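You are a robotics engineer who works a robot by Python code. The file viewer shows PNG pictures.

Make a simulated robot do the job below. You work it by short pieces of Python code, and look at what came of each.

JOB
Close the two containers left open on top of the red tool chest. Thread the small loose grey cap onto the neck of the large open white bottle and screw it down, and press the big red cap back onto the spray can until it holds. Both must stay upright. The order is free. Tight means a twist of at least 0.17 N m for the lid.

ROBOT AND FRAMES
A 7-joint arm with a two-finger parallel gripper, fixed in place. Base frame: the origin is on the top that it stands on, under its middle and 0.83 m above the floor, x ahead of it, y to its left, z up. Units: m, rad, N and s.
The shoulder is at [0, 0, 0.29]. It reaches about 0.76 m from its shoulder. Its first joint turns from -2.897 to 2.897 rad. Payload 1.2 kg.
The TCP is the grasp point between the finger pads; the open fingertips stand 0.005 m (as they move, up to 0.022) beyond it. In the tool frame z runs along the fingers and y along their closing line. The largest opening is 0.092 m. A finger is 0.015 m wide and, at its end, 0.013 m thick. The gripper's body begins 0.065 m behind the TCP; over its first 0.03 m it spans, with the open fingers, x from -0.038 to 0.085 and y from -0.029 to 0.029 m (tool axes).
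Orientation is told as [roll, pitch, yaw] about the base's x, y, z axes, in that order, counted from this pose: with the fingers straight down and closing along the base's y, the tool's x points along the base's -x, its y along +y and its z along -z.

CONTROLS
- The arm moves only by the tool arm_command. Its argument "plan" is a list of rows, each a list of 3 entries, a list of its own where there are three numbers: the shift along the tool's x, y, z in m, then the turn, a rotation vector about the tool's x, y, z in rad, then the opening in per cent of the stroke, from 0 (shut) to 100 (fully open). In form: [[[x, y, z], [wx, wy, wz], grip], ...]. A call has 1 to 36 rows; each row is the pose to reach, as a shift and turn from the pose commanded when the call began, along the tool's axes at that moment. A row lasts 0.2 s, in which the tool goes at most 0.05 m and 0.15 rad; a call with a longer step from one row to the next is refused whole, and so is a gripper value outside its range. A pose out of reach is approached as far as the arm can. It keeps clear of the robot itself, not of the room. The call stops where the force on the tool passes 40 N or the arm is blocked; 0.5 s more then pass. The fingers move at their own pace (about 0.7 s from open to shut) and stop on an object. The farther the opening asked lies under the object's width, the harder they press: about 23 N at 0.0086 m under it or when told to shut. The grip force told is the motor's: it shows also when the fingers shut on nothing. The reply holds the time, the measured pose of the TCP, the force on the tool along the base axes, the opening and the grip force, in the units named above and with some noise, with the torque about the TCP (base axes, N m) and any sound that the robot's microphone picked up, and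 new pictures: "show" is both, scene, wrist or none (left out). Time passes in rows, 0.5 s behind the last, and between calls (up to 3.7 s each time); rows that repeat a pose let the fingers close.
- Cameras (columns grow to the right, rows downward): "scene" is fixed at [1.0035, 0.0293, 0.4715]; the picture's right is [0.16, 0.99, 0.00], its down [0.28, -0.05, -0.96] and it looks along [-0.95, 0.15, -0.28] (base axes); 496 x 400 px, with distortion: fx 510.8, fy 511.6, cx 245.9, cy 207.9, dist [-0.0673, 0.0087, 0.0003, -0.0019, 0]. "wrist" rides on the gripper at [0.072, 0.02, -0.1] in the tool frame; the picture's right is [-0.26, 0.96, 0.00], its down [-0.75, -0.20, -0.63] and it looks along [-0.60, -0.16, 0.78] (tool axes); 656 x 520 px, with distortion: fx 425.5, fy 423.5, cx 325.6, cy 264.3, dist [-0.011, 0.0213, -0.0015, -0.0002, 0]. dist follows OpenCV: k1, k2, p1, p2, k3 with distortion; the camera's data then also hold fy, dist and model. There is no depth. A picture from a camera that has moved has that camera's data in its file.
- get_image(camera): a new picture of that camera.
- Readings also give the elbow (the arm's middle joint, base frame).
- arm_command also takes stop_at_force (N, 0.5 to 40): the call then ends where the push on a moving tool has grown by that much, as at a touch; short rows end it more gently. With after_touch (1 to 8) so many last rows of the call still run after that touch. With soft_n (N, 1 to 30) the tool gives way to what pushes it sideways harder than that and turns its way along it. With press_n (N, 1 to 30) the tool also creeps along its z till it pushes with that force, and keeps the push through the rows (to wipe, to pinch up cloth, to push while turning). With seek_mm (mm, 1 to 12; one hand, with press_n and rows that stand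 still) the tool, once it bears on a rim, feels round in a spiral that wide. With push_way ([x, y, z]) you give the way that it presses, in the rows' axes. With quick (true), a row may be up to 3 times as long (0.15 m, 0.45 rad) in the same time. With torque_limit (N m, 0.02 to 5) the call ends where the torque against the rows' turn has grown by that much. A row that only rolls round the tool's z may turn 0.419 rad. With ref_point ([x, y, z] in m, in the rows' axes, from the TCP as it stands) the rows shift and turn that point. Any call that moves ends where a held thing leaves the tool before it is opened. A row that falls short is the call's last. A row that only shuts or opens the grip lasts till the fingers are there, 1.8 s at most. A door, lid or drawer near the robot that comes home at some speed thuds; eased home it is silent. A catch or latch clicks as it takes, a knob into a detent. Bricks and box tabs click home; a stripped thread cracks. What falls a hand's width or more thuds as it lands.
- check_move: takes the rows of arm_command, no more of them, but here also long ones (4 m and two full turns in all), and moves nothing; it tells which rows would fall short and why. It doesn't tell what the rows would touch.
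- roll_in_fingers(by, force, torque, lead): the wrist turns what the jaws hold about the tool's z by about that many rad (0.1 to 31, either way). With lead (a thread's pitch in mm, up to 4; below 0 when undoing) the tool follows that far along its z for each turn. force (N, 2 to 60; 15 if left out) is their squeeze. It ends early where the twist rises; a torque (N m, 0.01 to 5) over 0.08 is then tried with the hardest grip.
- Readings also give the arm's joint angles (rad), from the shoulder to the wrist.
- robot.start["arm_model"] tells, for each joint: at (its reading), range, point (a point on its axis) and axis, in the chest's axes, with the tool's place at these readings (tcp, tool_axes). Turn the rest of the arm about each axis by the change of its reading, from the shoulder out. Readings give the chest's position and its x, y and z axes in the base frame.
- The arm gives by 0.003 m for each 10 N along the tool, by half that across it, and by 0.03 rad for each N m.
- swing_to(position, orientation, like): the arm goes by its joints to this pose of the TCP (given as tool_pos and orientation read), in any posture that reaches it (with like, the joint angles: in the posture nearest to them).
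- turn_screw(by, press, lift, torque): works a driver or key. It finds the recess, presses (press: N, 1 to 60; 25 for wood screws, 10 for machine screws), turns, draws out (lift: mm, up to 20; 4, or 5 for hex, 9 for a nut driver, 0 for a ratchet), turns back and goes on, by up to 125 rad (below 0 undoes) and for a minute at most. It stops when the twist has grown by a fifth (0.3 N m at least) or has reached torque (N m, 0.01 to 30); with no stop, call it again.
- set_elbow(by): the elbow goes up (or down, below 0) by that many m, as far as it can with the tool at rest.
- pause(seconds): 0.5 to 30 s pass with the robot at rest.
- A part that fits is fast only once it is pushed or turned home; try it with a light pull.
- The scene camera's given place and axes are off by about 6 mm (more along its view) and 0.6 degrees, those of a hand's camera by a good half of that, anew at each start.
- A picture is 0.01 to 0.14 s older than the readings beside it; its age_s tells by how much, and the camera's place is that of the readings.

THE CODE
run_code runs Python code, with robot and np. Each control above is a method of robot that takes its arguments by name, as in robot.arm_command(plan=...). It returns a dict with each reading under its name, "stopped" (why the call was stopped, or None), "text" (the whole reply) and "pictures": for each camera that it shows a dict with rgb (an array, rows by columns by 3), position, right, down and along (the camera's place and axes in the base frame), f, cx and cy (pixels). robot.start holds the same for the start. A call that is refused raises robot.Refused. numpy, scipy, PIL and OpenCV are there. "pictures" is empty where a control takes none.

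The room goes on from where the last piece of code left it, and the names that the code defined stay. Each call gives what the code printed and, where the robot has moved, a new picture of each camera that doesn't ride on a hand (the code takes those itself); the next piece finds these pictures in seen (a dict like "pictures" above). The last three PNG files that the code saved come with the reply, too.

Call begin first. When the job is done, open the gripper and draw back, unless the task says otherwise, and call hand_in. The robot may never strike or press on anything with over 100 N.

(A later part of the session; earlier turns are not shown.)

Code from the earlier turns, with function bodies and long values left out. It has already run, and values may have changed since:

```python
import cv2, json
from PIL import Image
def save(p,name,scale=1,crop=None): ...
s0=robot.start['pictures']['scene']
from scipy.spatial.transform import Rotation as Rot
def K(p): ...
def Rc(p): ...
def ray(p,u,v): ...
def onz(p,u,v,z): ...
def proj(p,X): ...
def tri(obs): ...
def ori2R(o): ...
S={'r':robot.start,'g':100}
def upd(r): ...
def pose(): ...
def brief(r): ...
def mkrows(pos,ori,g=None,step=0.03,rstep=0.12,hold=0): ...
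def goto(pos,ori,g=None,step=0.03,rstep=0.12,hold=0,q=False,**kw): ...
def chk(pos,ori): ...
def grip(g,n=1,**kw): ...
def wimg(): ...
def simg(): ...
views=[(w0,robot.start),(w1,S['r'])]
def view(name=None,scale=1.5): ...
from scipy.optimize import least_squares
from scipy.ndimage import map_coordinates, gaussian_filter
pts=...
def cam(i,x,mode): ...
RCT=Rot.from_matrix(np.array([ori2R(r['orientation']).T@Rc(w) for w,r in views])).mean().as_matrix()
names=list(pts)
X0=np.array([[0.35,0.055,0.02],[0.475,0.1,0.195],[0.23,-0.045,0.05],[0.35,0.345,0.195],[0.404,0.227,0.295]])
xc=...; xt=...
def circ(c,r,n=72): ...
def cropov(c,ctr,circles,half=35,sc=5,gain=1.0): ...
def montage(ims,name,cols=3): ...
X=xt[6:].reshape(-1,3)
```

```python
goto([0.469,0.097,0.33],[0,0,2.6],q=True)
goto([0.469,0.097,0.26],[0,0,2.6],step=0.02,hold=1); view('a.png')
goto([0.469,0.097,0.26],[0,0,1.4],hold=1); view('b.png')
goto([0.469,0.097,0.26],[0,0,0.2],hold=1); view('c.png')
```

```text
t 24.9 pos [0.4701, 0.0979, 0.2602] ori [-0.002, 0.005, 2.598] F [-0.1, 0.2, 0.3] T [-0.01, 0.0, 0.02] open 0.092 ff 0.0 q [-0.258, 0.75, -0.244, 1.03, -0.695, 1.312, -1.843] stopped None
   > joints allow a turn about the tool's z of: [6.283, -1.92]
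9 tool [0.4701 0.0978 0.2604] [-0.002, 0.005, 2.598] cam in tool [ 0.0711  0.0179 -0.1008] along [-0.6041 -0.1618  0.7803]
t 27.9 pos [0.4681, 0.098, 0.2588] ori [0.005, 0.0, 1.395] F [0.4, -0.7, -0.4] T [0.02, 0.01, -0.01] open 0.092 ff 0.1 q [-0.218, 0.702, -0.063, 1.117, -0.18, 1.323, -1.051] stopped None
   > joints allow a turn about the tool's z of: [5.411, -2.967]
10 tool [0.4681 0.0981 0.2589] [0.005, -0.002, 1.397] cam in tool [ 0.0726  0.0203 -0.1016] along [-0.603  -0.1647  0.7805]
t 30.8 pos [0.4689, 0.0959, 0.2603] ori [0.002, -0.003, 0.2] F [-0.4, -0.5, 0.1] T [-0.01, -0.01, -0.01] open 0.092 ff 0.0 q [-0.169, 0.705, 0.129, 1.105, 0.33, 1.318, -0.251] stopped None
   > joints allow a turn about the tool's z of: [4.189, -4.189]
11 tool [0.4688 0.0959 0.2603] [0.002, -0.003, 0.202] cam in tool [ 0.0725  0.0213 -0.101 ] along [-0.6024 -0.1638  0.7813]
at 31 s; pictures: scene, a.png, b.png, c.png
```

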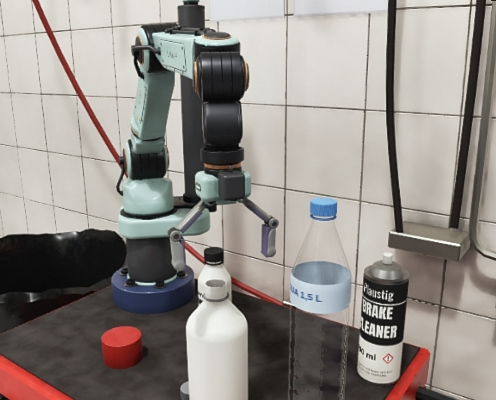

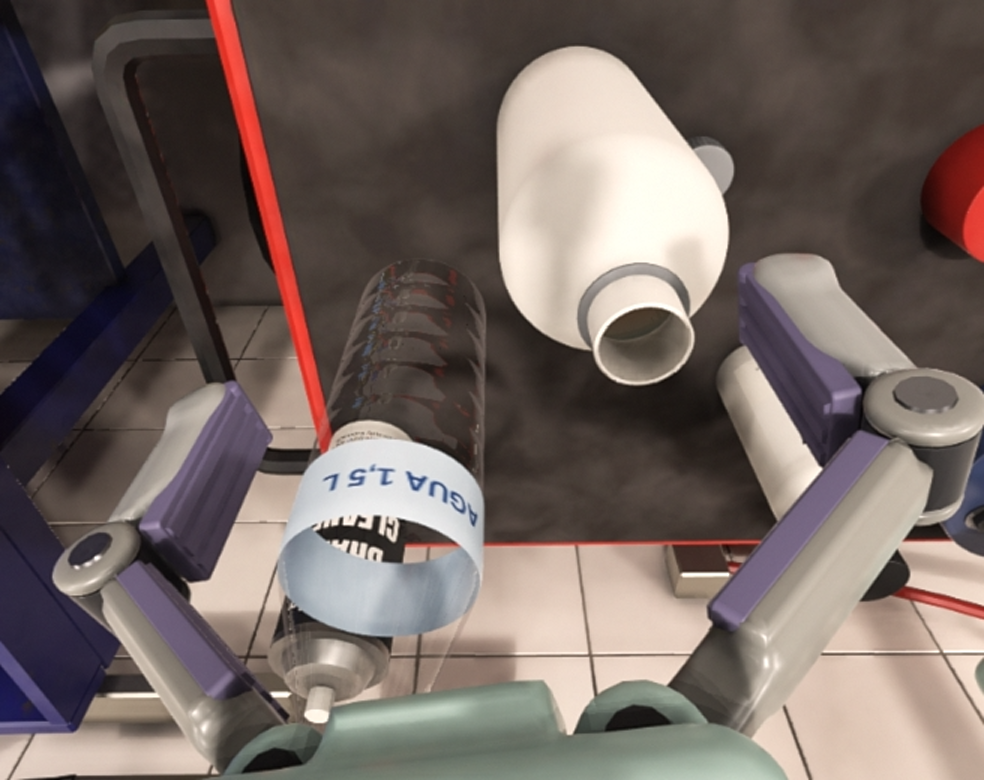

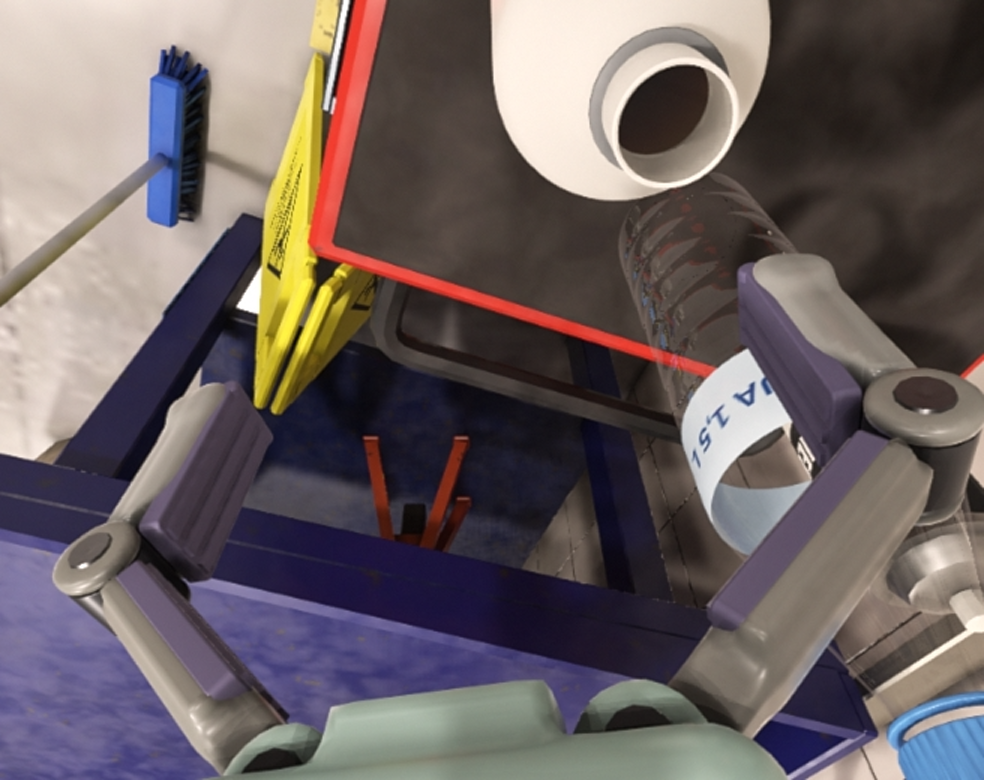

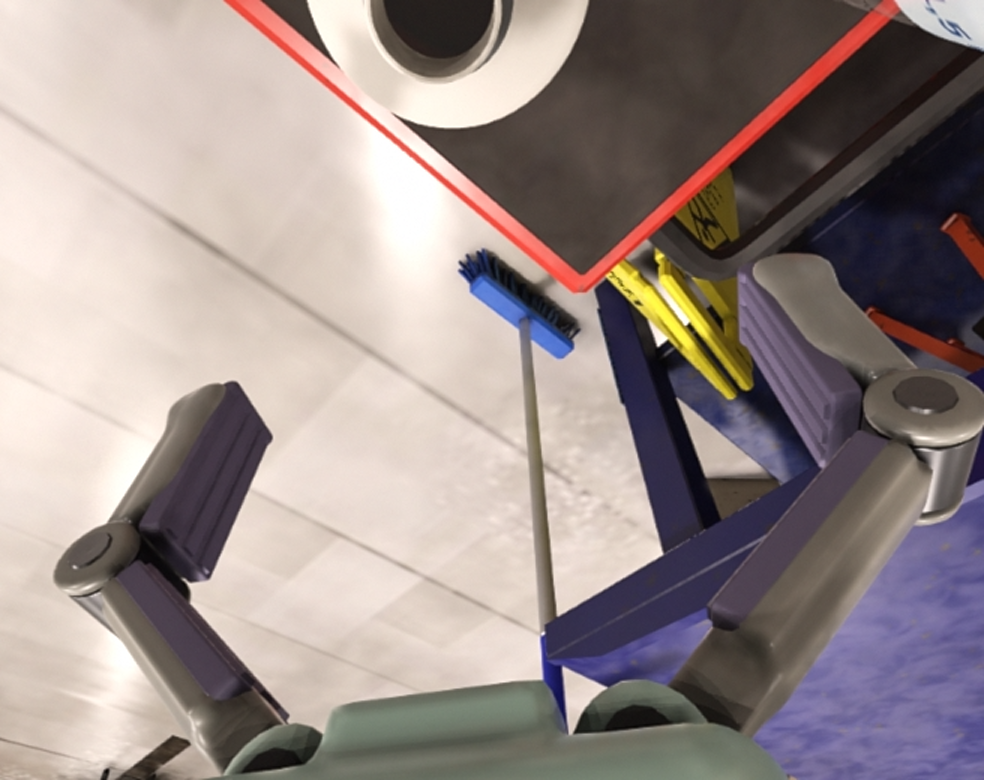

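```python
s1=simg()
Image.fromarray(cv2.resize(np.hstack([s0['rgb'][180:,150:420],s1['rgb'][180:,150:420]]),None,fx=2.4,fy=2.4,interpolation=cv2.INTER_CUBIC)).save('a.png')
c9,c10,c11=[cam(i,xt,'tool') for i in (9,10,11)]
print(tri([(c9,643/1.5,345/1.5),(c10,675/1.5,122/1.5)]))
print(tri([(c9,643/1.5,345/1.5),(c10,675/1.5,122/1.5),(c11,436/1.5,15/1.5)]))
for c in (c9,c10,c11): print(proj(c,X[1])*1.5, proj(c,X[0])*1.5)
print(S['r']['text'])
w=wimg(); save(w,'w.png',1.5)
```

```text
(array([0.4174, 0.0893, 0.2146]), [5.555574978862063e-05, 5.555574978857541e-05])
(array([0.418 , 0.0893, 0.2153]), [0.00031571737224983054, 0.0005559208265792108, 0.0008079275180055189])
[[489.8857 248.4522]] [[699.2027 177.5413]]
[[477.8138 247.7156]] [[ 703.1772 -174.0158]]
[[488.3921 247.6125]] [[ 356.8468 -278.7573]]
clock: 31.3
tool_pos: [0.4688, 0.0959, 0.2603]
orientation: [0.002, -0.003, 0.202]
ft_force: [0.0, -0.1, -0.7]
mean force: [-0.14, -0.51, 0.21]
wrist_torque: [-0.01, 0.0, -0.01]
opening: 0.092
finger_force: 0.0
joint angles: [-0.169, 0.705, 0.129, 1.107, 0.328, 1.318, -0.253]
elbow: [0.2085, 0.0418, 0.4931]
chest position: [-0.0001, 0.001, 0.2895]
chest axes: [[1.0, 0.0, 0.0], [0.0, 1.0, 0.0], [0.0, 0.0, 1.0]]
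at 31 s; pictures: a.png, w.png
```

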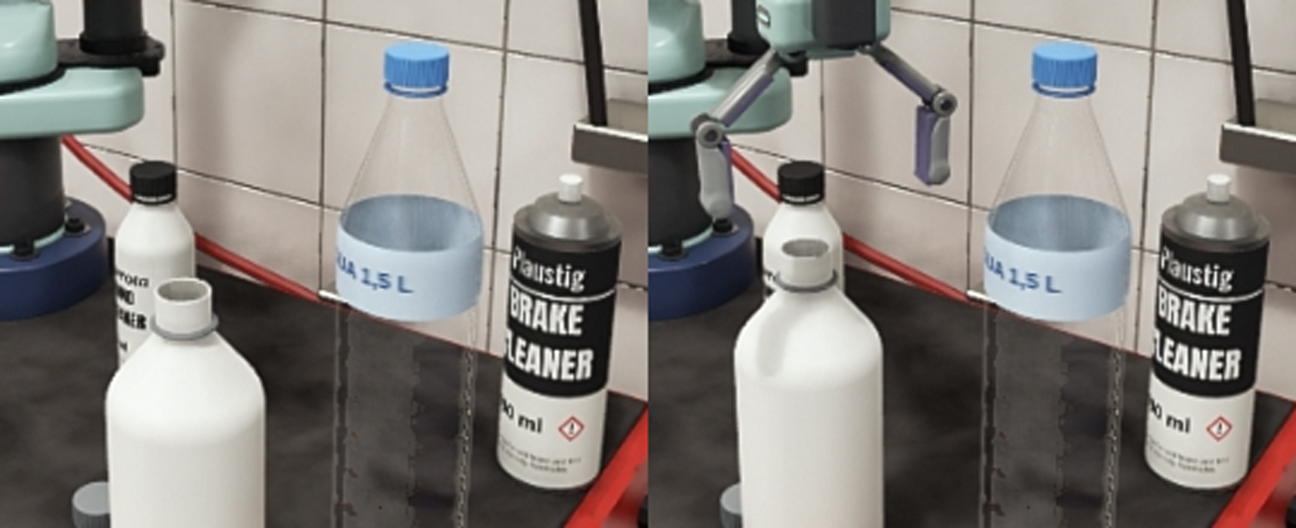

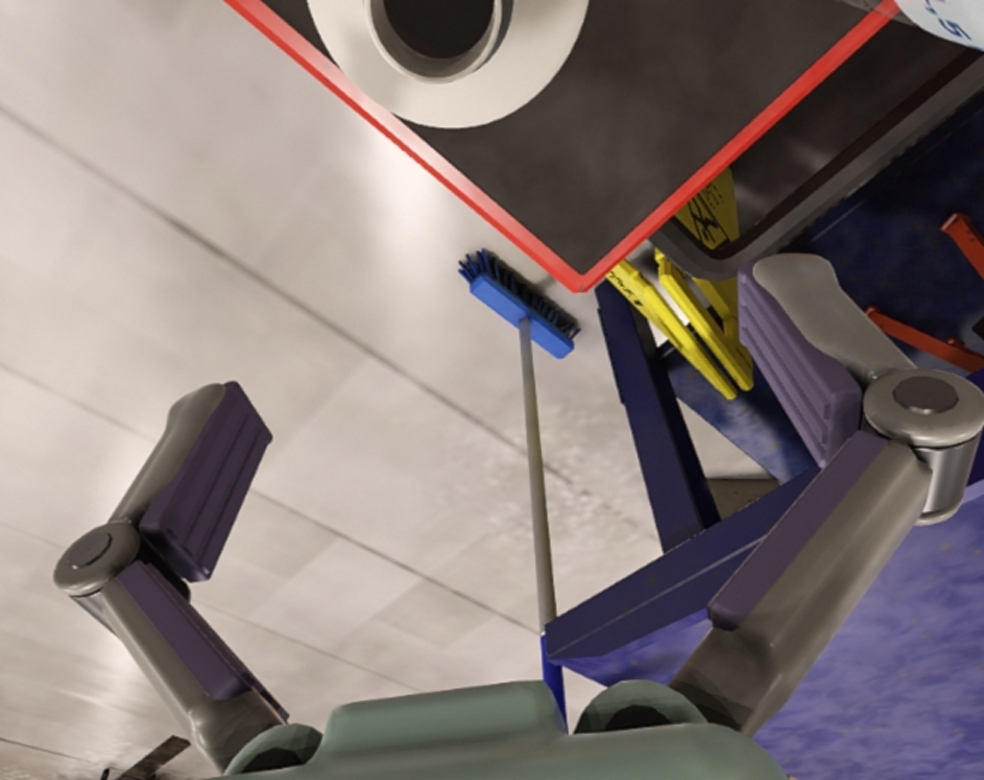

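```python
goto([0.469,0.08,0.35],[0,0,0.0],q=True)
goto([0.30,0.05,0.35],[0,0.3,0.0],hold=1); view('a.png')
c=cam(12,xt,'tool')
print(proj(c,np.vstack([X,[0.418,0.0893,0.2153]]))*1.5)
```

```text
t 34.4 pos [0.3005, 0.0516, 0.3496] ori [0.0, 0.297, -0.001] F [1.1, -0.4, 0.1] T [0.0, 0.01, -0.03] open 0.092 ff 0.0 q [-0.093, 0.234, 0.147, 1.559, 0.466, 1.651, -0.229] stopped None
   > joints allow a turn about the tool's z of: [4.363, -4.712]
12 tool [0.3004 0.0515 0.3496] [0.0, 0.297, -0.001] cam in tool [ 0.0731  0.0205 -0.1002] along [-0.601  -0.1648  0.782 ]
[[ 550.6337  271.0116]
 [ 692.7608  571.1129]
 [ 340.8386  131.0447]
 [1383.9244  170.7769]
 [1271.445   507.1767]
 [ 658.6815  480.7405]]
at 35 s; pictures: scene, a.png
```

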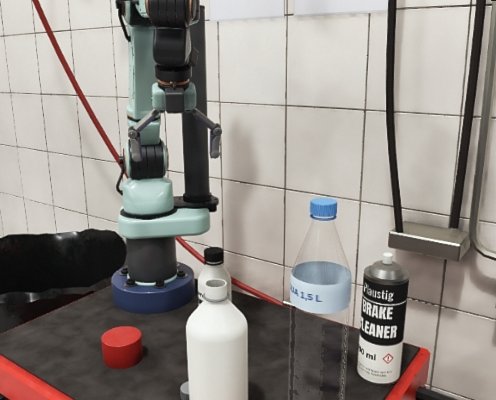

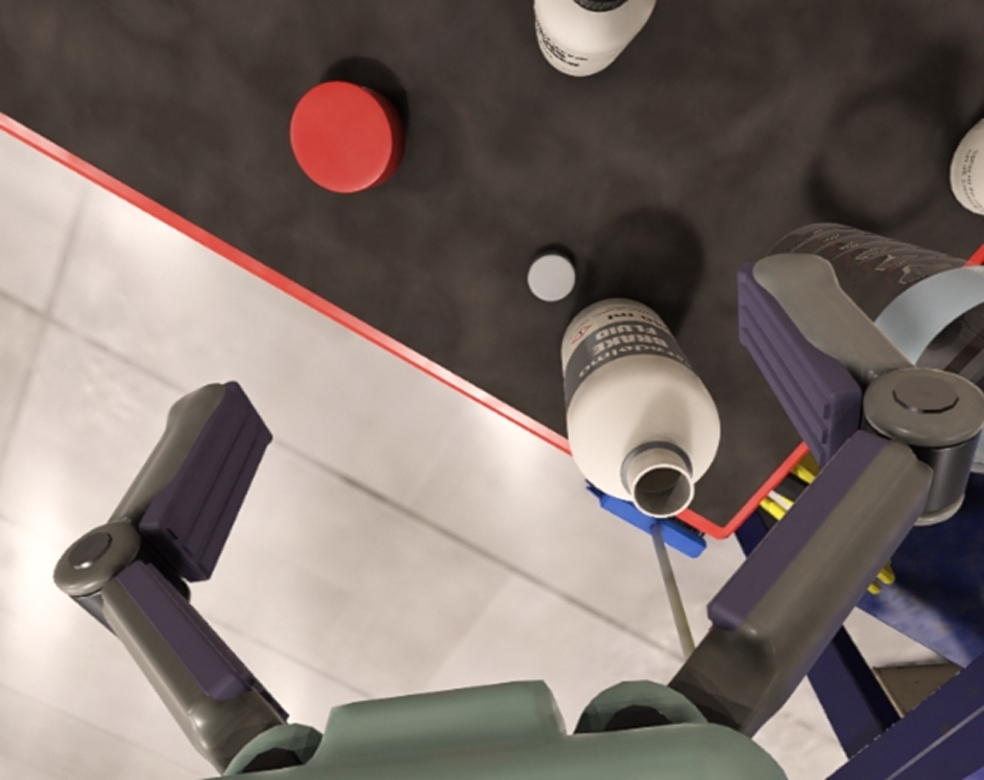

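```python
print(proj(cam(12,xc,'cam'),np.vstack([xc[6:].reshape(-1,3)[[0,2]]]))*1.5)
def edgepts(c,ctr,r,kind,rng=4,n=48,chan=None):
    img=c['rgb'].astype(float)
    g=img.mean(2) if chan is None else chan(img)
    g=gaussian_filter(g,0.6)
    P=proj(c,circ(ctr,r,n)); P2=proj(c,circ(ctr,r*1.02,n))
    T=np.roll(P,-1,0)-np.roll(P,1,0); N=np.c_[T[:,1],-T[:,0]]; N/=np.linalg.norm(N,axis=1)[:,None]
    N*=np.sign(((P2-P)*N).sum(1))[:,None]
    t=np.arange(-rng,rng+.01,0.1); out=[]
    for p,nn in zip(P,N):
        q=p+t[:,None]*nn
        if q.min()<2 or q[:,0].max()>g.shape[1]-3 or q[:,1].max()>g.shape[0]-3: continue
        v=map_coordinates(g,[q[:,1],q[:,0]],order=3 if 0 else 1)
        v=gaussian_filter(v,4)
        s={'in':-np.gradient(v),'out':np.gradient(v),'abs':np.abs(np.gradient(v)),'ridge':v}[kind]
        k=np.argmax(s)
        if 2<k<len(t)-3: out.append(q[k])
    return np.array(out)
def backz(c,uv,z):
    n=cv2.undistortPoints(uv.reshape(-1,1,2).astype(float),K(c),np.array(c['dist']))[:,0]
    d=np.c_[n,np.ones(len(n))]@Rc(c).T; s=(z-c['position'][2])/d[:,2]
    return c['position']+d*s[:,None],s
def cres(c,uv,ctr,r):
    Q,s=backz(c,uv,ctr[2]); return (np.linalg.norm(Q[:,:2]-ctr[:2],axis=1)-r)/s*c['f']
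def fitc(c,uv,ctr,r=None,r0=0.015):
    f=lambda x:cres(c,uv,np.r_[x[:2],ctr[2]],x[2] if r is None else r)
    s=least_squares(f,np.r_[ctr[:2],r0],loss='soft_l1',f_scale=0.3)
    return np.r_[s.x[:2],ctr[2]],(s.x[2] if r is None else r),np.median(np.abs(s.fun))
def measure(c,ctr,r,kind,rngs=(5,3,2),**kw):
    ctr=np.array(ctr,float)
    for k,rg in enumerate(rngs):
        uv=edgepts(c,ctr,r,kind,rg,**kw); ctr,r2,e=fitc(c,uv,ctr,r if k==0 else None,r); r=r2
    return uv,ctr,r,e
pts['grey'][12]=(551,277); pts['red'][12]=(342,136)
pts['neck2']={9:(643,345),10:(675,122),12:(662,488)}
OB={'grey':(0.0243,0.0163,'in',None),'neck':(0.216,0.0129,'ridge',None),'neck2':(0.216,0.0129,'ridge',None),'red':(0.051,0.033,'in',lambda a:a[...,0]+a[...,1])}
E={}
for n,(z,r,kind,ch) in OB.items():
    for i,uv in pts[n].items():
        c=cam(i,xt,'tool'); ctr=onz(c,uv[0]/1.5,uv[1]/1.5,z)
        e,ctr,rr,err=measure(c,ctr,r,kind,rngs=(3,2,2),chan=ch); E[n,i]=e
        print(n,i,ctr,round(rr,4),round(err,2),len(e))
```

```text
[[550.7998 274.3506]
 [341.5737 134.9404]]
grey 1 [0.353  0.0571 0.0243] 0.0162 0.09 48
grey 2 [0.3555 0.0564 0.0243] 0.0161 0.09 48
grey 3 [0.3532 0.057  0.0243] 0.0161 0.09 48
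grey 4 [0.3544 0.0567 0.0243] 0.0162 0.09 48
grey 6 [0.3534 0.0571 0.0243] 0.0163 0.09 48
grey 7 [0.3533 0.0574 0.0243] 0.0163 0.1 48
grey 8 [0.3521 0.0573 0.0243] 0.0164 0.1 48
grey 12 [0.3579 0.0563 0.0243] 0.0162 0.09 48
neck 0 [0.4698 0.0969 0.216 ] 0.0133 0.13 47
neck 1 [0.4694 0.0962 0.216 ] 0.013 0.11 46
neck 4 [0.4705 0.0959 0.216 ] 0.0136 0.16 48
neck 6 [0.4703 0.0972 0.216 ] 0.0132 0.16 48
neck 7 [0.4693 0.0972 0.216 ] 0.013 0.12 48
neck 8 [0.4693 0.0974 0.216 ] 0.0132 0.1 48
neck2 9 [0.4186 0.0887 0.216 ] 0.0131 0.11 48
neck2 10 [0.4182 0.0894 0.216 ] 0.013 0.1 48
neck2 12 [0.4228 0.0896 0.216 ] 0.0132 0.1 47
red 1 [ 0.2328 -0.0484  0.051 ] 0.0318 0.06 48
red 2 [ 0.2351 -0.0485  0.051 ] 0.0316 0.09 44
red 4 [ 0.2338 -0.0481  0.051 ] 0.0317 0.09 48
red 5 [ 0.233 -0.049  0.051] 0.0318 0.08 48
red 12 [ 0.2371 -0.0493  0.051 ] 0.0317 0.06 48
at 35 s; pictures: none, as the robot has not moved
```

```python
def BA(mode,E,init,skip=(),verbose=True):
    nm=list(init)
    def un(x): return {n:x[6+4*k:10+4*k] for k,n in enumerate(nm)}
    def res(x):
        o=un(x); out=[x[:3]/0.003*3,x[3:6]/0.006*3]; cs={}
        for (n,i),e in E.items():
            if i in skip or n not in o: continue
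            if i not in cs: cs[i]=cam(i,x,mode)
            out.append(cres(cs[i],e,o[n][:3],o[n][3]))
        return np.concatenate(out)
    s=least_squares(res,np.r_[np.zeros(6),np.concatenate([init[n] for n in nm])],x_scale=0.001)
    o=un(s.x)
    print(mode,'rms',np.sqrt(np.mean(s.fun**2)),s.x[:6]); print(o)
    if verbose:
        for (n,i),e in E.items():
            if n not in o: continue
            ctr,rr,_=fitc(cam(i,s.x,mode),e,o[n][:3],None,o[n][3]); print('  ',n,i,np.round((ctr-o[n][:3])[:2]*1000,1),end=';')
        print()
    return s.x[:6],o
init={'grey':[0.3534,0.057,0.024,0.0162],'neck':[0.469,0.097,0.216,0.013],'neck2':[0.418,0.089,0.216,0.013],'red':[0.233,-0.048,0.051,0.0317]}
xc,oc=BA('cam',E,init); xt,ot=BA('tool',E,init)
```

```text
cam rms 0.849065240645718 [ 0.002   0.0064  0.0037  0.0026 -0.0011 -0.001 ]
{'grey': array([0.3538, 0.0575, 0.0232, 0.0162]), 'neck': array([0.4687, 0.0977, 0.2162, 0.013 ]), 'neck2': array([0.4184, 0.0902, 0.2185, 0.0128]), 'red': array([ 0.2341, -0.0467,  0.0533,  0.0315])}
   grey 1 [-1.6  1.2];   grey 2 [ 1.6 -1.5];   grey 3 [-0.2  1. ];   grey 4 [0. 0.];   grey 6 [-0.4 -0.6];   grey 7 [ 0.2 -0.2];   grey 8 [-0.7  0.2];   grey 12 [ 1.2 -0. ];   neck 0 [-0.1  0.6];   neck 1 [-0.4  0.4];   neck 4 [ 0.9 -0.8];   neck 6 [ 0.  -1.3];   neck 7 [ 0.6 -0.3];   neck 8 [-0.6  0.6];   neck2 9 [0.3 0.1];   neck2 10 [-0.3 -0. ];   neck2 12 [ 0.5 -0.1];   red 1 [-1.4  0.6];   red 2 [ 1.1 -0.4];   red 4 [-0.3  0.9];   red 5 [-0.2 -0.4];   red 12 [ 0.8 -0.4];
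tool rms 1.020974311053068 [-0.0002  0.0056  0.0027  0.0008  0.0025 -0.0017]
{'grey': array([0.3536, 0.0569, 0.023 , 0.0163]), 'neck': array([0.4691, 0.097 , 0.2156, 0.0131]), 'neck2': array([0.4198, 0.089 , 0.2176, 0.0129]), 'red': array([ 0.2341, -0.0483,  0.0504,  0.0317])}
   grey 1 [-2.3  0.9];   grey 2 [ 1.  -0.1];   grey 3 [-0.5  0.2];   grey 4 [0.3 0.6];   grey 6 [-0.7 -0.6];   grey 7 [-0.2 -0.4];   grey 8 [-0.7 -0.1];   grey 12 [ 3.1 -0.1];   neck 0 [ 0.3 -0.3];   neck 1 [-1.2 -0.5];   neck 4 [ 0.3 -0.3];   neck 6 [ 0.2 -0.6];   neck 7 [ 0.1 -0. ];   neck 8 [0.1 0.9];   neck2 9 [ 0.3 -0.2];   neck2 10 [-0.4  0.1];   neck2 12 [0.7 0.3];   red 1 [-2.4  0.4];   red 2 [ 0.7 -0. ];   red 4 [-0.1  1. ];   red 5 [-1.  -0.2];   red 12 [ 2.4 -0.8];
at 35 s; pictures: none, as the robot has not moved
```

```python
MODE='tool'
goto([0.30,0.20,0.37],[0,0.0,-0.2],q=True)
goto([0.345,0.352,0.36],[0,0.0,-0.5],q=True)
goto([0.345,0.352,0.29],[0,0.0,0.3],step=0.02,hold=1); view('a.png')
goto([0.357,0.352,0.26],[0,0.0,-1.3],hold=1); view('b.png')
goto([0.357,0.352,0.25],[0,0.0,-0.6],hold=1); view('c.png')
```

```text
t 40.3 pos [0.3442, 0.3507, 0.2896] ori [-0.003, -0.002, 0.297] F [0.1, 0.4, 0.5] T [0.0, -0.01, -0.01] open 0.092 ff 0.0 q [-0.819, 0.766, 0.038, 0.888, 0.358, 1.482, 0.194] stopped None
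   > joints allow a turn about the tool's z of: [3.665, -4.712]
13 tool [0.3441 0.3508 0.2897] [-0.003, -0.002, 0.297] cam in tool [ 0.071   0.0206 -0.1005] along [-0.6043 -0.1635  0.7798]
t 44.2 pos [0.3586, 0.353, 0.2596] ori [0.0, 0.006, -1.299] F [-0.2, -0.1, -0.1] T [0.01, 0.01, 0.01] open 0.092 ff 0.1 q [-0.852, 0.958, 0.047, 0.63, 1.019, 1.531, 1.157] stopped None
   > joints allow a turn about the tool's z of: [2.094, -6.283]
14 tool [0.3585 0.3531 0.2595] [0.001, 0.005, -1.295] cam in tool [ 0.073   0.0201 -0.1013] along [-0.6027 -0.1657  0.7805]
t 46.3 pos [0.357, 0.3513, 0.2505] ori [-0.001, 0.002, -0.6] F [0.6, -0.5, 0.0] T [0.03, -0.03, -0.03] open 0.092 ff 0.1 q [-0.789, 0.876, 0.164, 0.827, 0.784, 1.393, 0.719] stopped None
   > joints allow a turn about the tool's z of: [2.967, -5.76]
15 tool [0.3569 0.3513 0.2506] [0.002, 0.003, -0.601] cam in tool [ 0.0736  0.0199 -0.1001] along [-0.6054 -0.1652  0.7787]
at 47 s; pictures: scene, a.png, b.png, c.png
```

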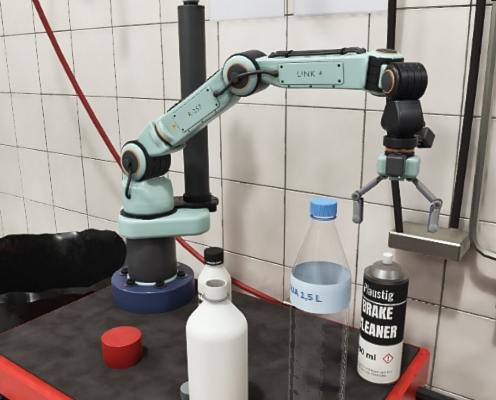

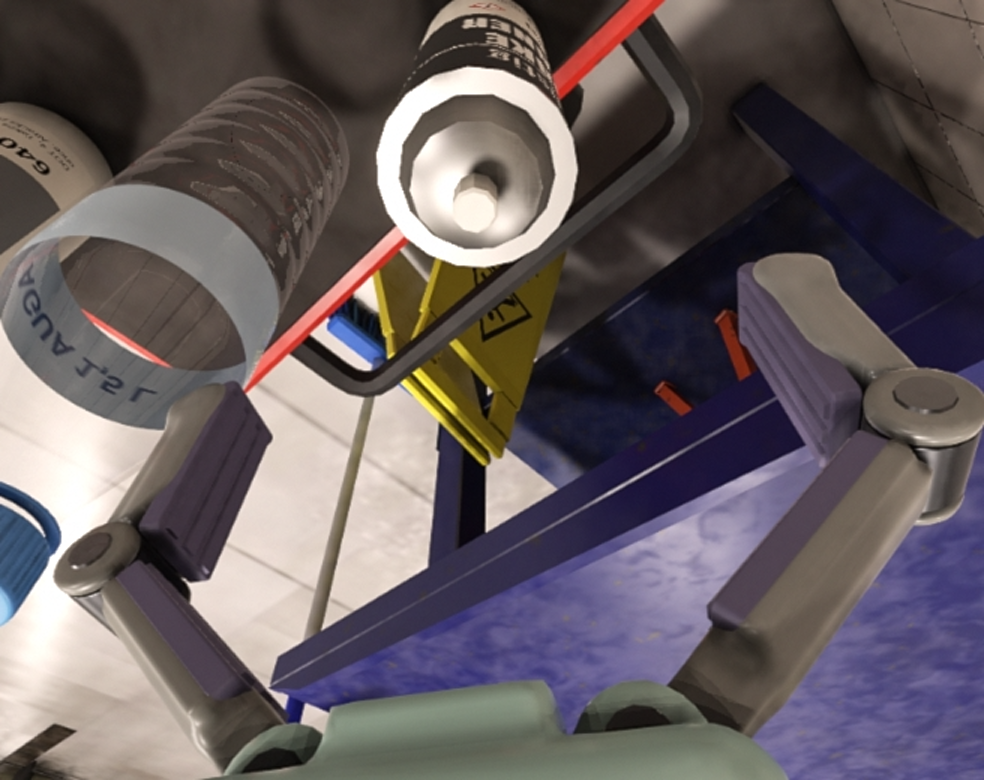

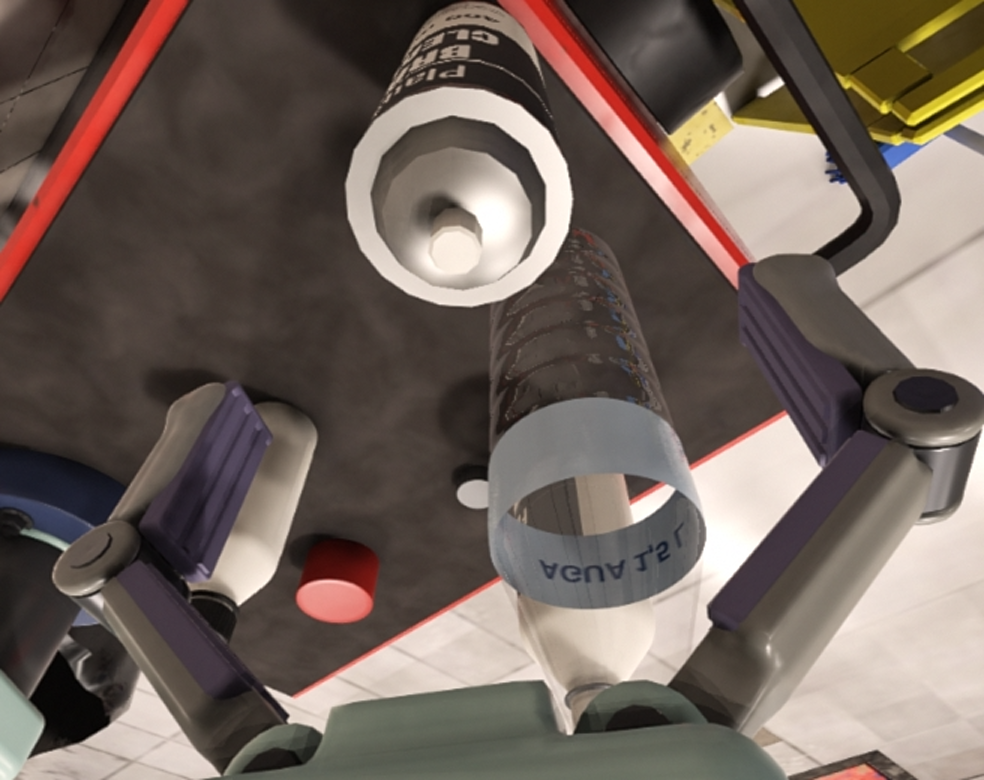

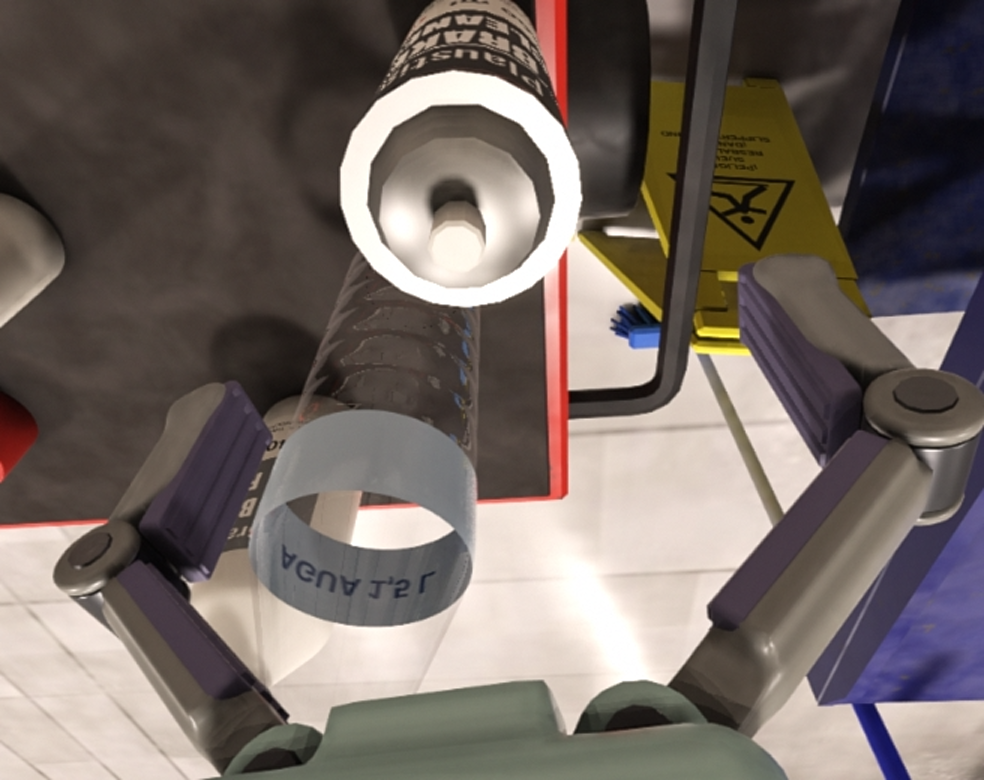

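```python
pts['ring']={13:(478,166),14:(459,195),15:(461,187),3:(640,213)}
pts['noz']={13:(475,211),14:(456,250),15:(457,247),3:(651,241),2:(708,329)}
for n in ('ring','noz'):
    print(n,tri([(cam(i,xt,'tool'),u/1.5,v/1.5) for i,(u,v) in pts[n].items()]))
Xr=tri([(cam(i,xt,'tool'),u/1.5,v/1.5) for i,(u,v) in pts['ring'].items()])[0]
ims=[]
for i,uv in pts['ring'].items():
    c=cam(i,xt,'tool')
    e,ctr,rr,err=measure(c,Xr,0.0335,'in',rngs=(7,4,3)); E['ring',i]=e
    print(i,ctr,rr,err,len(e)); ims.append(cropov(c,ctr,[(ctr,rr)],half=90,sc=3))
montage(ims,'a.png',2)
init['ring']=list(Xr)+[0.0335]
xc,oc=BA('cam',E,init); xt,ot=BA('tool',E,init)
```

```text
ring (array([0.3502, 0.349 , 0.1736]), [0.0014052003090747024, 0.0009748164693565918, 0.0005245989661133699, 0.0012813757679688298])
noz (array([0.351 , 0.3479, 0.2084]), [0.0005038357648497746, 0.0007971274463726707, 0.0006498814472990105, 0.001045086103942043, 0.0012296261833232242])
13 [0.353  0.3472 0.1736] 0.03405571428509823 0.19433788139721536 48
14 [0.3501 0.346  0.1736] 0.034108276401716424 0.1904414565475078 48
15 [0.3513 0.3472 0.1736] 0.0345094842949042 1.1200376965879753 47
3 [0.3532 0.3495 0.1736] 0.033753911941088316 0.11913958228849911 48
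cam rms 1.0366399414947445 [ 0.0018  0.0068  0.0033  0.0035 -0.0006 -0.0009]
{'grey': array([0.3537, 0.0575, 0.0229, 0.0162]), 'neck': array([0.4688, 0.0977, 0.2164, 0.0131]), 'neck2': array([0.4184, 0.0902, 0.2187, 0.0128]), 'red': array([ 0.234 , -0.0466,  0.0534,  0.0315]), 'ring': array([0.351 , 0.3499, 0.1822, 0.0328])}
   grey 1 [-1.6  1.4];   grey 2 [ 1.5 -1.6];   grey 3 [-0.2  0.9];   grey 4 [0.1 0.1];   grey 6 [-0.4 -0.6];   grey 7 [ 0.2 -0.3];   grey 8 [-0.7  0.1];   grey 12 [1.2 0.1];   neck 0 [-0.2  0.6];   neck 1 [-0.4  0.4];   neck 4 [ 0.9 -0.8];   neck 6 [ 0.  -1.3];   neck 7 [ 0.6 -0.3];   neck 8 [-0.6  0.7];   neck2 9 [0.3 0.1];   neck2 10 [-0.3 -0.1];   neck2 12 [ 0.5 -0.1];   red 1 [-1.5  0.6];   red 2 [ 1.  -0.6];   red 4 [-0.3  1. ];   red 5 [-0.1 -0.3];   red 12 [ 0.8 -0.5];   ring 13 [0.9 0. ];   ring 14 [ 0.5 -0.8];   ring 15 [-0.8  0.6];   ring 3 [-0.1 -0.2];
tool rms 1.099966992397575 [ 0.0001  0.0065  0.0026  0.0026  0.0019 -0.002 ]
{'grey': array([0.3536, 0.0569, 0.0233, 0.0163]), 'neck': array([0.4689, 0.097 , 0.2162, 0.0131]), 'neck2': array([0.4198, 0.0891, 0.2187, 0.0128]), 'red': array([ 0.2342, -0.0482,  0.051 ,  0.0317]), 'ring': array([0.3507, 0.3483, 0.1798, 0.0332])}
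   grey 1 [-2.2  1. ];   grey 2 [ 0.9 -0.1];   grey 3 [-0.6  0.1];   grey 4 [0.3 0.7];   grey 6 [-0.7 -0.5];   grey 7 [-0.2 -0.5];   grey 8 [-0.7 -0.2];   grey 12 [ 3.2 -0.1];   neck 0 [ 0.5 -0.2];   neck 1 [-1.2 -0.5];   neck 4 [ 0.3 -0.1];   neck 6 [ 0.1 -0.6];   neck 7 [-0. -0.];   neck 8 [0.  0.8];   neck2 9 [ 0.3 -0.4];   neck2 10 [-0.3  0.2];   neck2 12 [0.5 0.2];   red 1 [-2.4  0.4];   red 2 [ 0.6 -0.2];   red 4 [-0.2  1.1];   red 5 [-1.  -0.2];   red 12 [ 2.4 -0.8];   ring 13 [ 0.5 -0.8];   ring 14 [-0.1 -0.3];   ring 15 [-0.2  0.6];   ring 3 [0.3 0.2];
at 47 s; pictures: a.png
```

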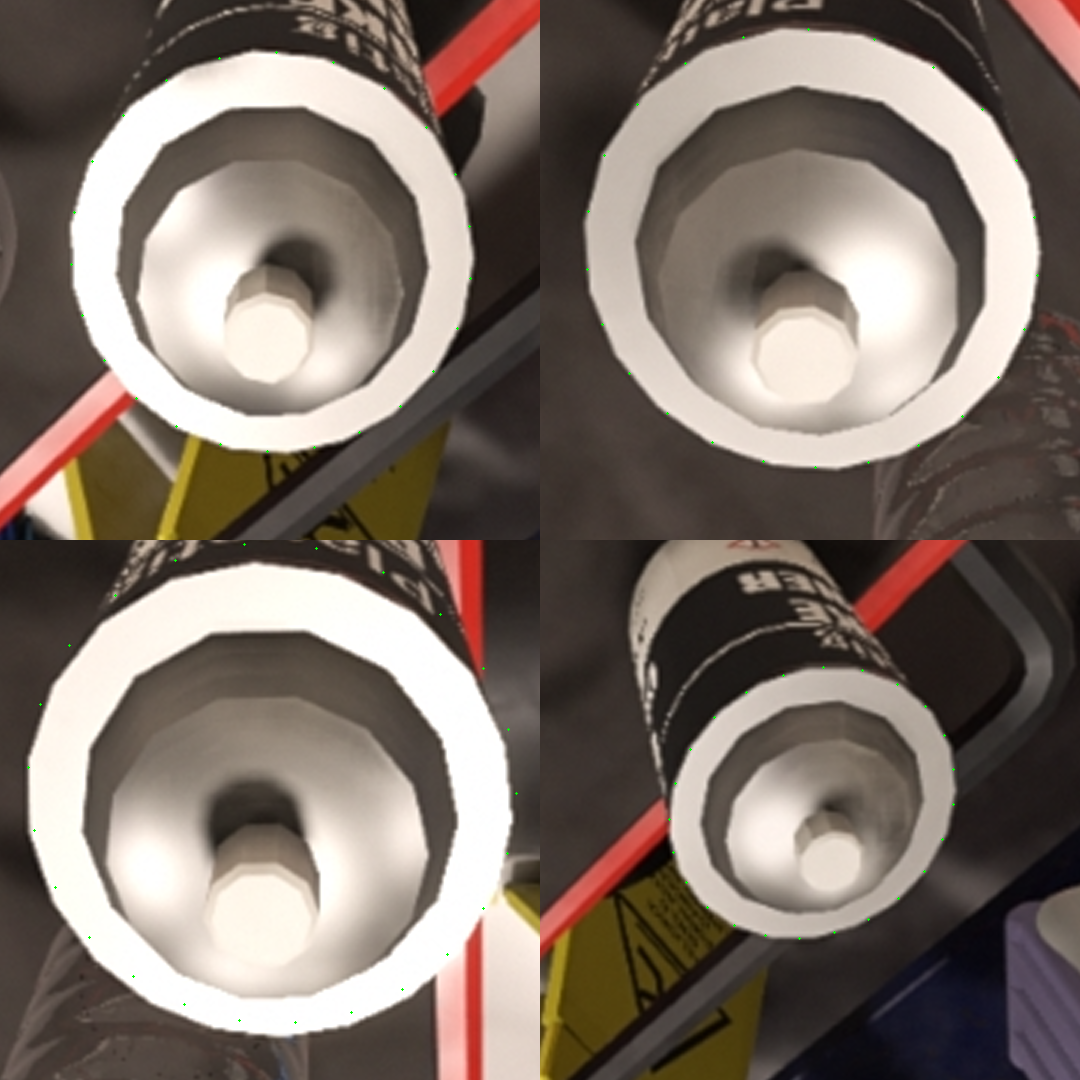

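```python
for i in pts['ring']:
    c=cam(i,xt,'tool')
    e,ctr,rr,err=measure(c,ot['ring'][:3],0.0332,'in',rngs=(7,5,4,3,3)); E['ring',i]=e
    print(i,ctr,rr,err,len(e))
xc,oc=BA('cam',E,init,verbose=False); xt,ot=BA('tool',E,init,skip=(1,2,12))
s_can=simg()
goto([0.32,0.33,0.34],[0,0.0,-0.6],q=True)
goto([0.27,0.15,0.33],[0,0.0,-0.3],q=True)
goto([0.26,-0.048,0.28],[0,0.0,0.0],q=True)
chk([0.234,-0.048,0.04],[0,0,0.6]); chk([0.234,-0.048,0.04],[0,0,0.0])
goto([0.234,-0.048,0.20],[0,0.0,0.6],hold=1); view('a.png')
```

```text
13 [0.3512 0.3474 0.1798] 0.03315777227397802 0.1882840623039076 48
14 [0.3505 0.3479 0.1798] 0.033075459487421216 0.20162038377903754 48
15 [0.3515 0.3469 0.1798] 0.033306123093369645 0.21254938974870125 48
3 [0.351  0.3485 0.1798] 0.03307548709052722 0.1140570845999417 48
cam rms 0.8433187891121724 [ 0.0019  0.0058  0.0038  0.0014 -0.0012 -0.0004]
{'grey': array([0.3539, 0.0575, 0.0231, 0.0162]), 'neck': array([0.4688, 0.0976, 0.2159, 0.0131]), 'neck2': array([0.4183, 0.0901, 0.2179, 0.0129]), 'red': array([ 0.2341, -0.0468,  0.0528,  0.0315]), 'ring': array([0.3512, 0.3495, 0.1826, 0.0326])}
tool rms 0.6451391191764064 [ 0.0006  0.0038  0.0028 -0.0028  0.0001 -0.0018]
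{'grey': array([0.3534, 0.0568, 0.0226, 0.0163]), 'neck': array([0.4693, 0.097 , 0.2146, 0.0132]), 'neck2': array([0.4184, 0.0892, 0.214 , 0.0131]), 'red': array([ 0.2332, -0.0485,  0.0493,  0.0317]), 'ring': array([0.3509, 0.348 , 0.1779, 0.0333])}
   grey 1 [-1.9  0.5];   grey 2 [ 1.5 -0.5];   grey 3 [-0.2 -0.1];   grey 4 [0.6 0.3];   grey 6 [-0.1 -0.4];   grey 7 [ 0.3 -0.1];   grey 8 [-0.5  0.4];   grey 12 [ 3.4 -0.3];   neck 0 [-0.1 -0.1];   neck 1 [-1.5 -0.3];   neck 4 [ 0.3 -0.2];   neck 6 [ 0.1 -0.3];   neck 7 [-0.2 -0.2];   neck 8 [0.1 0.5];   neck2 9 [ 0.1 -0.5];   neck2 10 [-0.1  0.3];   neck2 12 [3.5 0.6];   red 1 [-1.6  0.1];   red 2 [ 1.7 -0.6];   red 4 [0.5 0.4];   red 5 [-0.4 -0.3];   red 12 [ 3.1 -1. ];   ring 13 [-0.2 -0.5];   ring 14 [-0.2  0.6];   ring 15 [ 0.3 -0.4];   ring 3 [0.1 0.6];
every row is in reach
every row is in reach
t 53.3 pos [0.2384, -0.0491, 0.2024] ori [-0.001, -0.002, 0.603] F [-0.6, 0.3, -0.5] T [0.02, -0.01, 0.0] open 0.092 ff 0.1 q [0.7, 0.04, 0.515, 2.377, 0.026, 0.728, -0.806] stopped None
   > joints allow a turn about the tool's z of: [3.665, -2.094]
16 tool [ 0.2386 -0.0491  0.2028] [-0.005, -0.003, 0.602] cam in tool [ 0.0717  0.0199 -0.0997] along [-0.6015 -0.1623  0.7822]
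at 54 s; pictures: scene, a.png
```

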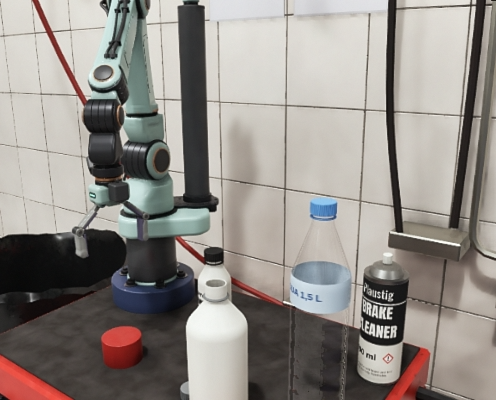

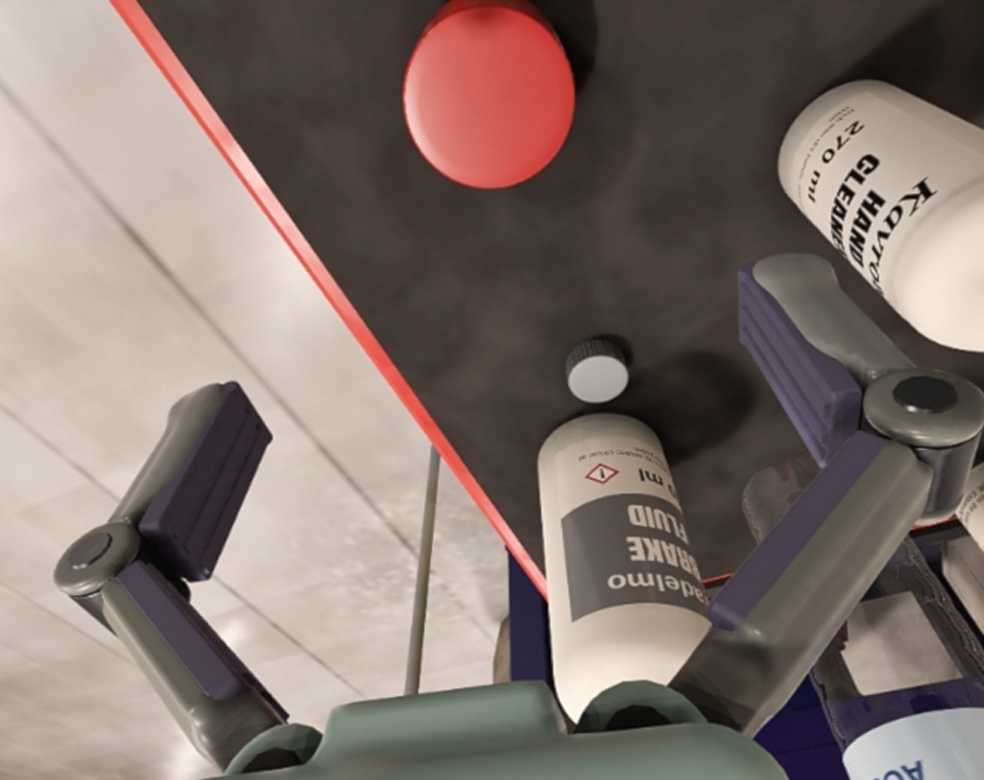

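```python
goto([0.2335,-0.0485,0.09],[0,0.0,0.6],step=0.02,hold=2); view('a.png')
for i in (16,17):
    c=cam(i,xt,'tool')
    e,ctr,rr,err=measure(c,ot['red'][:3],0.0317,'in',rngs=(6,4,3),chan=lambda a:a[...,0]+a[...,1]); E['red',i]=e
    print(i,ctr,rr,err,len(e))
```

```text
t 55.4 pos [0.2314, -0.0487, 0.0891] ori [0.004, 0.005, 0.602] F [0.3, -0.6, 0.4] T [0.03, 0.0, 0.02] open 0.092 ff 0.0 q [0.593, 0.466, 0.476, 2.485, 0.215, 0.237, -0.815] stopped None
   > mean force: [-0.36, -0.24, -0.19]
   > joints allow a turn about the tool's z of: [3.665, -2.094]
17 tool [ 0.2315 -0.0487  0.0894] [0.002, 0.005, 0.602] cam in tool [ 0.0723  0.0192 -0.1012] along [-0.6036 -0.1613  0.7809]
16 [ 0.2335 -0.0506  0.0493] 0.03168886070408587 0.1085860583911231 44
17 [ 0.2323 -0.0498  0.0493] 0.03148992207509869 0.1965423796629813 48
at 56 s; pictures: scene, a.png
```

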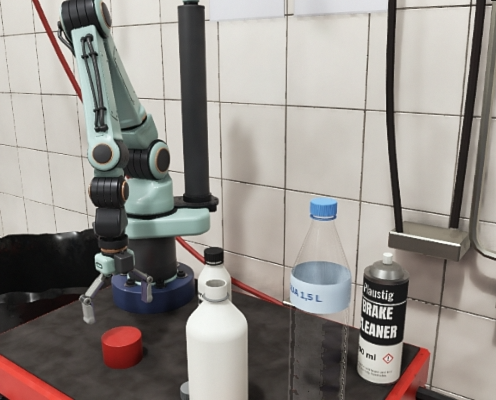

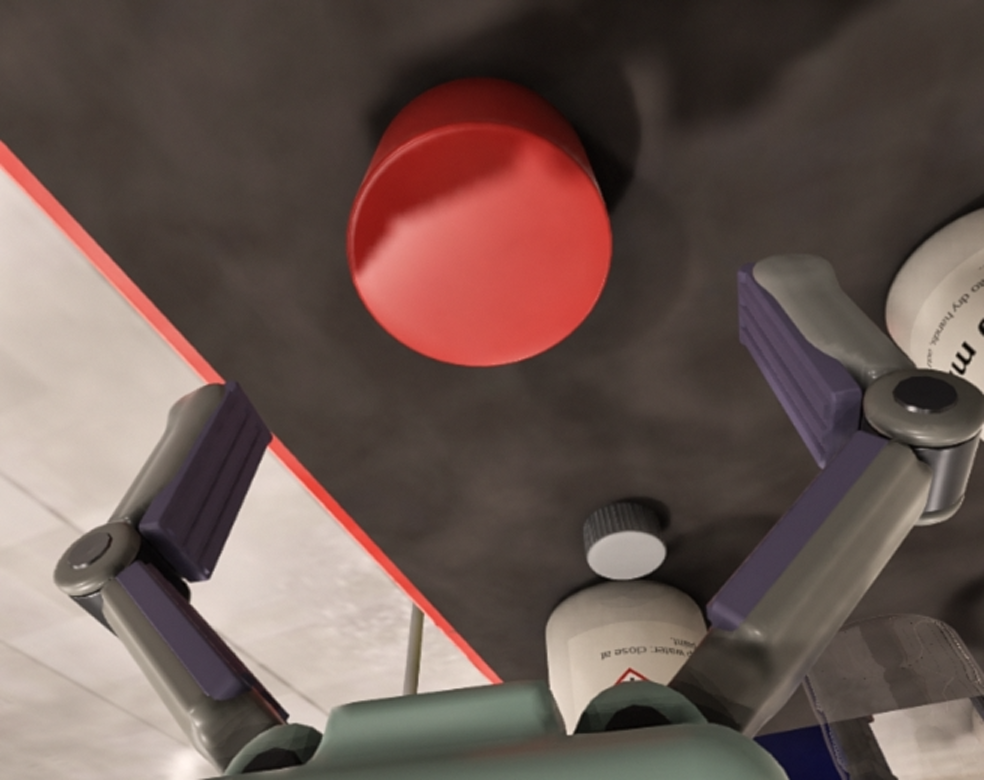

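```python
def settle(pos,ori,tol=0.0004,rtol=0.003,n=3,**kw):
    for k in range(n):
        p,R=pose()
        if np.linalg.norm(p-pos)<tol and np.linalg.norm(Rot.from_matrix(R.T@ori2R(ori)).as_rotvec())<rtol: break
        r=goto(pos,ori,hold=1,q=True,**kw)
        if r['stopped']: break
    brief(S['r'])
settle([0.2325,-0.0497,0.07],[0,0,0.6])
goto([0.2325,-0.0497,0.032],[0,0,0.6],step=0.006,stop_at_force=5)
settle([0.2325,-0.0497,0.032],[0,0,0.6])
view('a.png')
```

```text
t 57.5 pos [0.2325, -0.049, 0.0695] ori [0.004, 0.005, 0.601] F [1.0, 0.1, 0.2] T [0.03, 0.01, -0.02] open 0.092 ff 0.0 q [0.595, 0.56, 0.485, 2.477, 0.253, 0.161, -0.817] stopped None
   > joints allow a turn about the tool's z of: [3.665, -2.094]
t 59.4 pos [0.2323, -0.0495, 0.0317] ori [-0.002, -0.001, 0.603] F [0.6, -0.2, -0.6] T [0.04, 0.01, 0.01] open 0.092 ff 0.1 q [0.559, 0.726, 0.44, 2.454, 0.286, 0.01, -0.826] stopped None
   > joints allow a turn about the tool's z of: [3.84, -2.094]
t 59.9 pos [0.2324, -0.0497, 0.0318] ori [-0.002, -0.001, 0.602] F [0.2, 0.2, 0.0] T [0.01, 0.01, 0.02] open 0.092 ff 0.0 q [0.559, 0.726, 0.44, 2.454, 0.286, 0.01, -0.826] stopped None
   > joints allow a turn about the tool's z of: [3.84, -2.094]
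18 tool [ 0.2324 -0.0497  0.0318] [-0.002, -0.001, 0.602] cam in tool [ 0.0718  0.0193 -0.1017] along [-0.6035 -0.1625  0.7806]
at 60 s; pictures: scene, a.png
```

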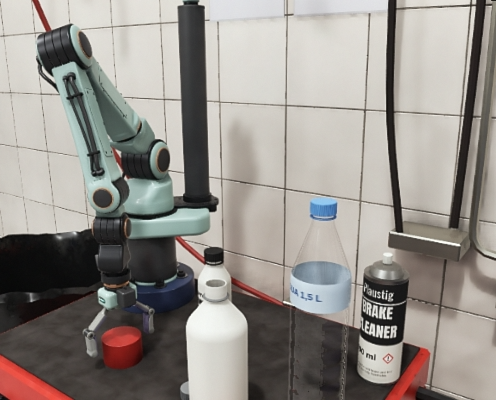

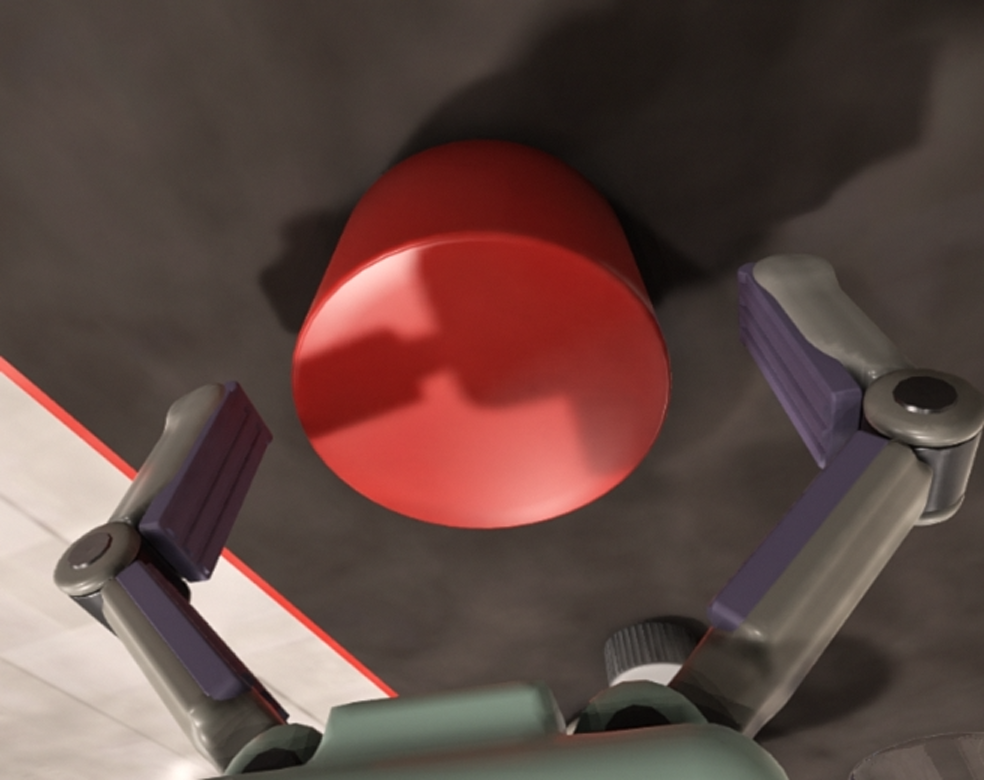

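```python
c=cam(18,xt,'tool')
e,ctr,rr,err=measure(c,[0.2324,-0.0497,0.0493],0.0317,'in',rngs=(6,4,3),chan=lambda a:a[...,0]+a[...,1]); print(ctr,rr,err,len(e))
E['red',18]=e
grip(74); grip(64); 
grip(50)
view('a.png')
```

```text
[ 0.2315 -0.0504  0.0493] 0.031448119654084235 0.3390219895617567 48
t 61.2 pos [0.2324, -0.0497, 0.0318] ori [-0.002, -0.001, 0.602] F [-0.8, -0.4, -0.7] T [0.0, 0.03, 0.01] open 0.0678 ff 0.0 q [0.559, 0.724, 0.44, 2.454, 0.286, 0.01, -0.826] stopped None
   > mean force: [0.02, 0.08, -0.03]
   > joints allow a turn about the tool's z of: [3.84, -2.094]
t 62.3 pos [0.2324, -0.0497, 0.0317] ori [0.0, -0.001, 0.602] F [0.5, 0.7, -0.8] T [0.01, 0.01, -0.01] open 0.0657 ff 13.6 q [0.559, 0.726, 0.44, 2.454, 0.286, 0.01, -0.826] stopped None
   > mean force: [0.22, -0.3, 0.18]
   > joints allow a turn about the tool's z of: [3.84, -2.094]
t 62.9 pos [0.2324, -0.0496, 0.0318] ori [0.0, -0.001, 0.602] F [-0.3, 0.2, 0.6] T [-0.01, 0.02, 0.0] open 0.0657 ff 22.5 q [0.559, 0.726, 0.44, 2.454, 0.286, 0.01, -0.826] stopped None
   > mean force: [-0.08, -0.02, 0.41]
   > joints allow a turn about the tool's z of: [3.84, -2.094]
19 tool [ 0.2324 -0.0496  0.0318] [0.0, -0.001, 0.602] cam in tool [ 0.0719  0.0194 -0.1017] along [-0.6035 -0.1636  0.7804]
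at 63 s; pictures: scene, a.png
```

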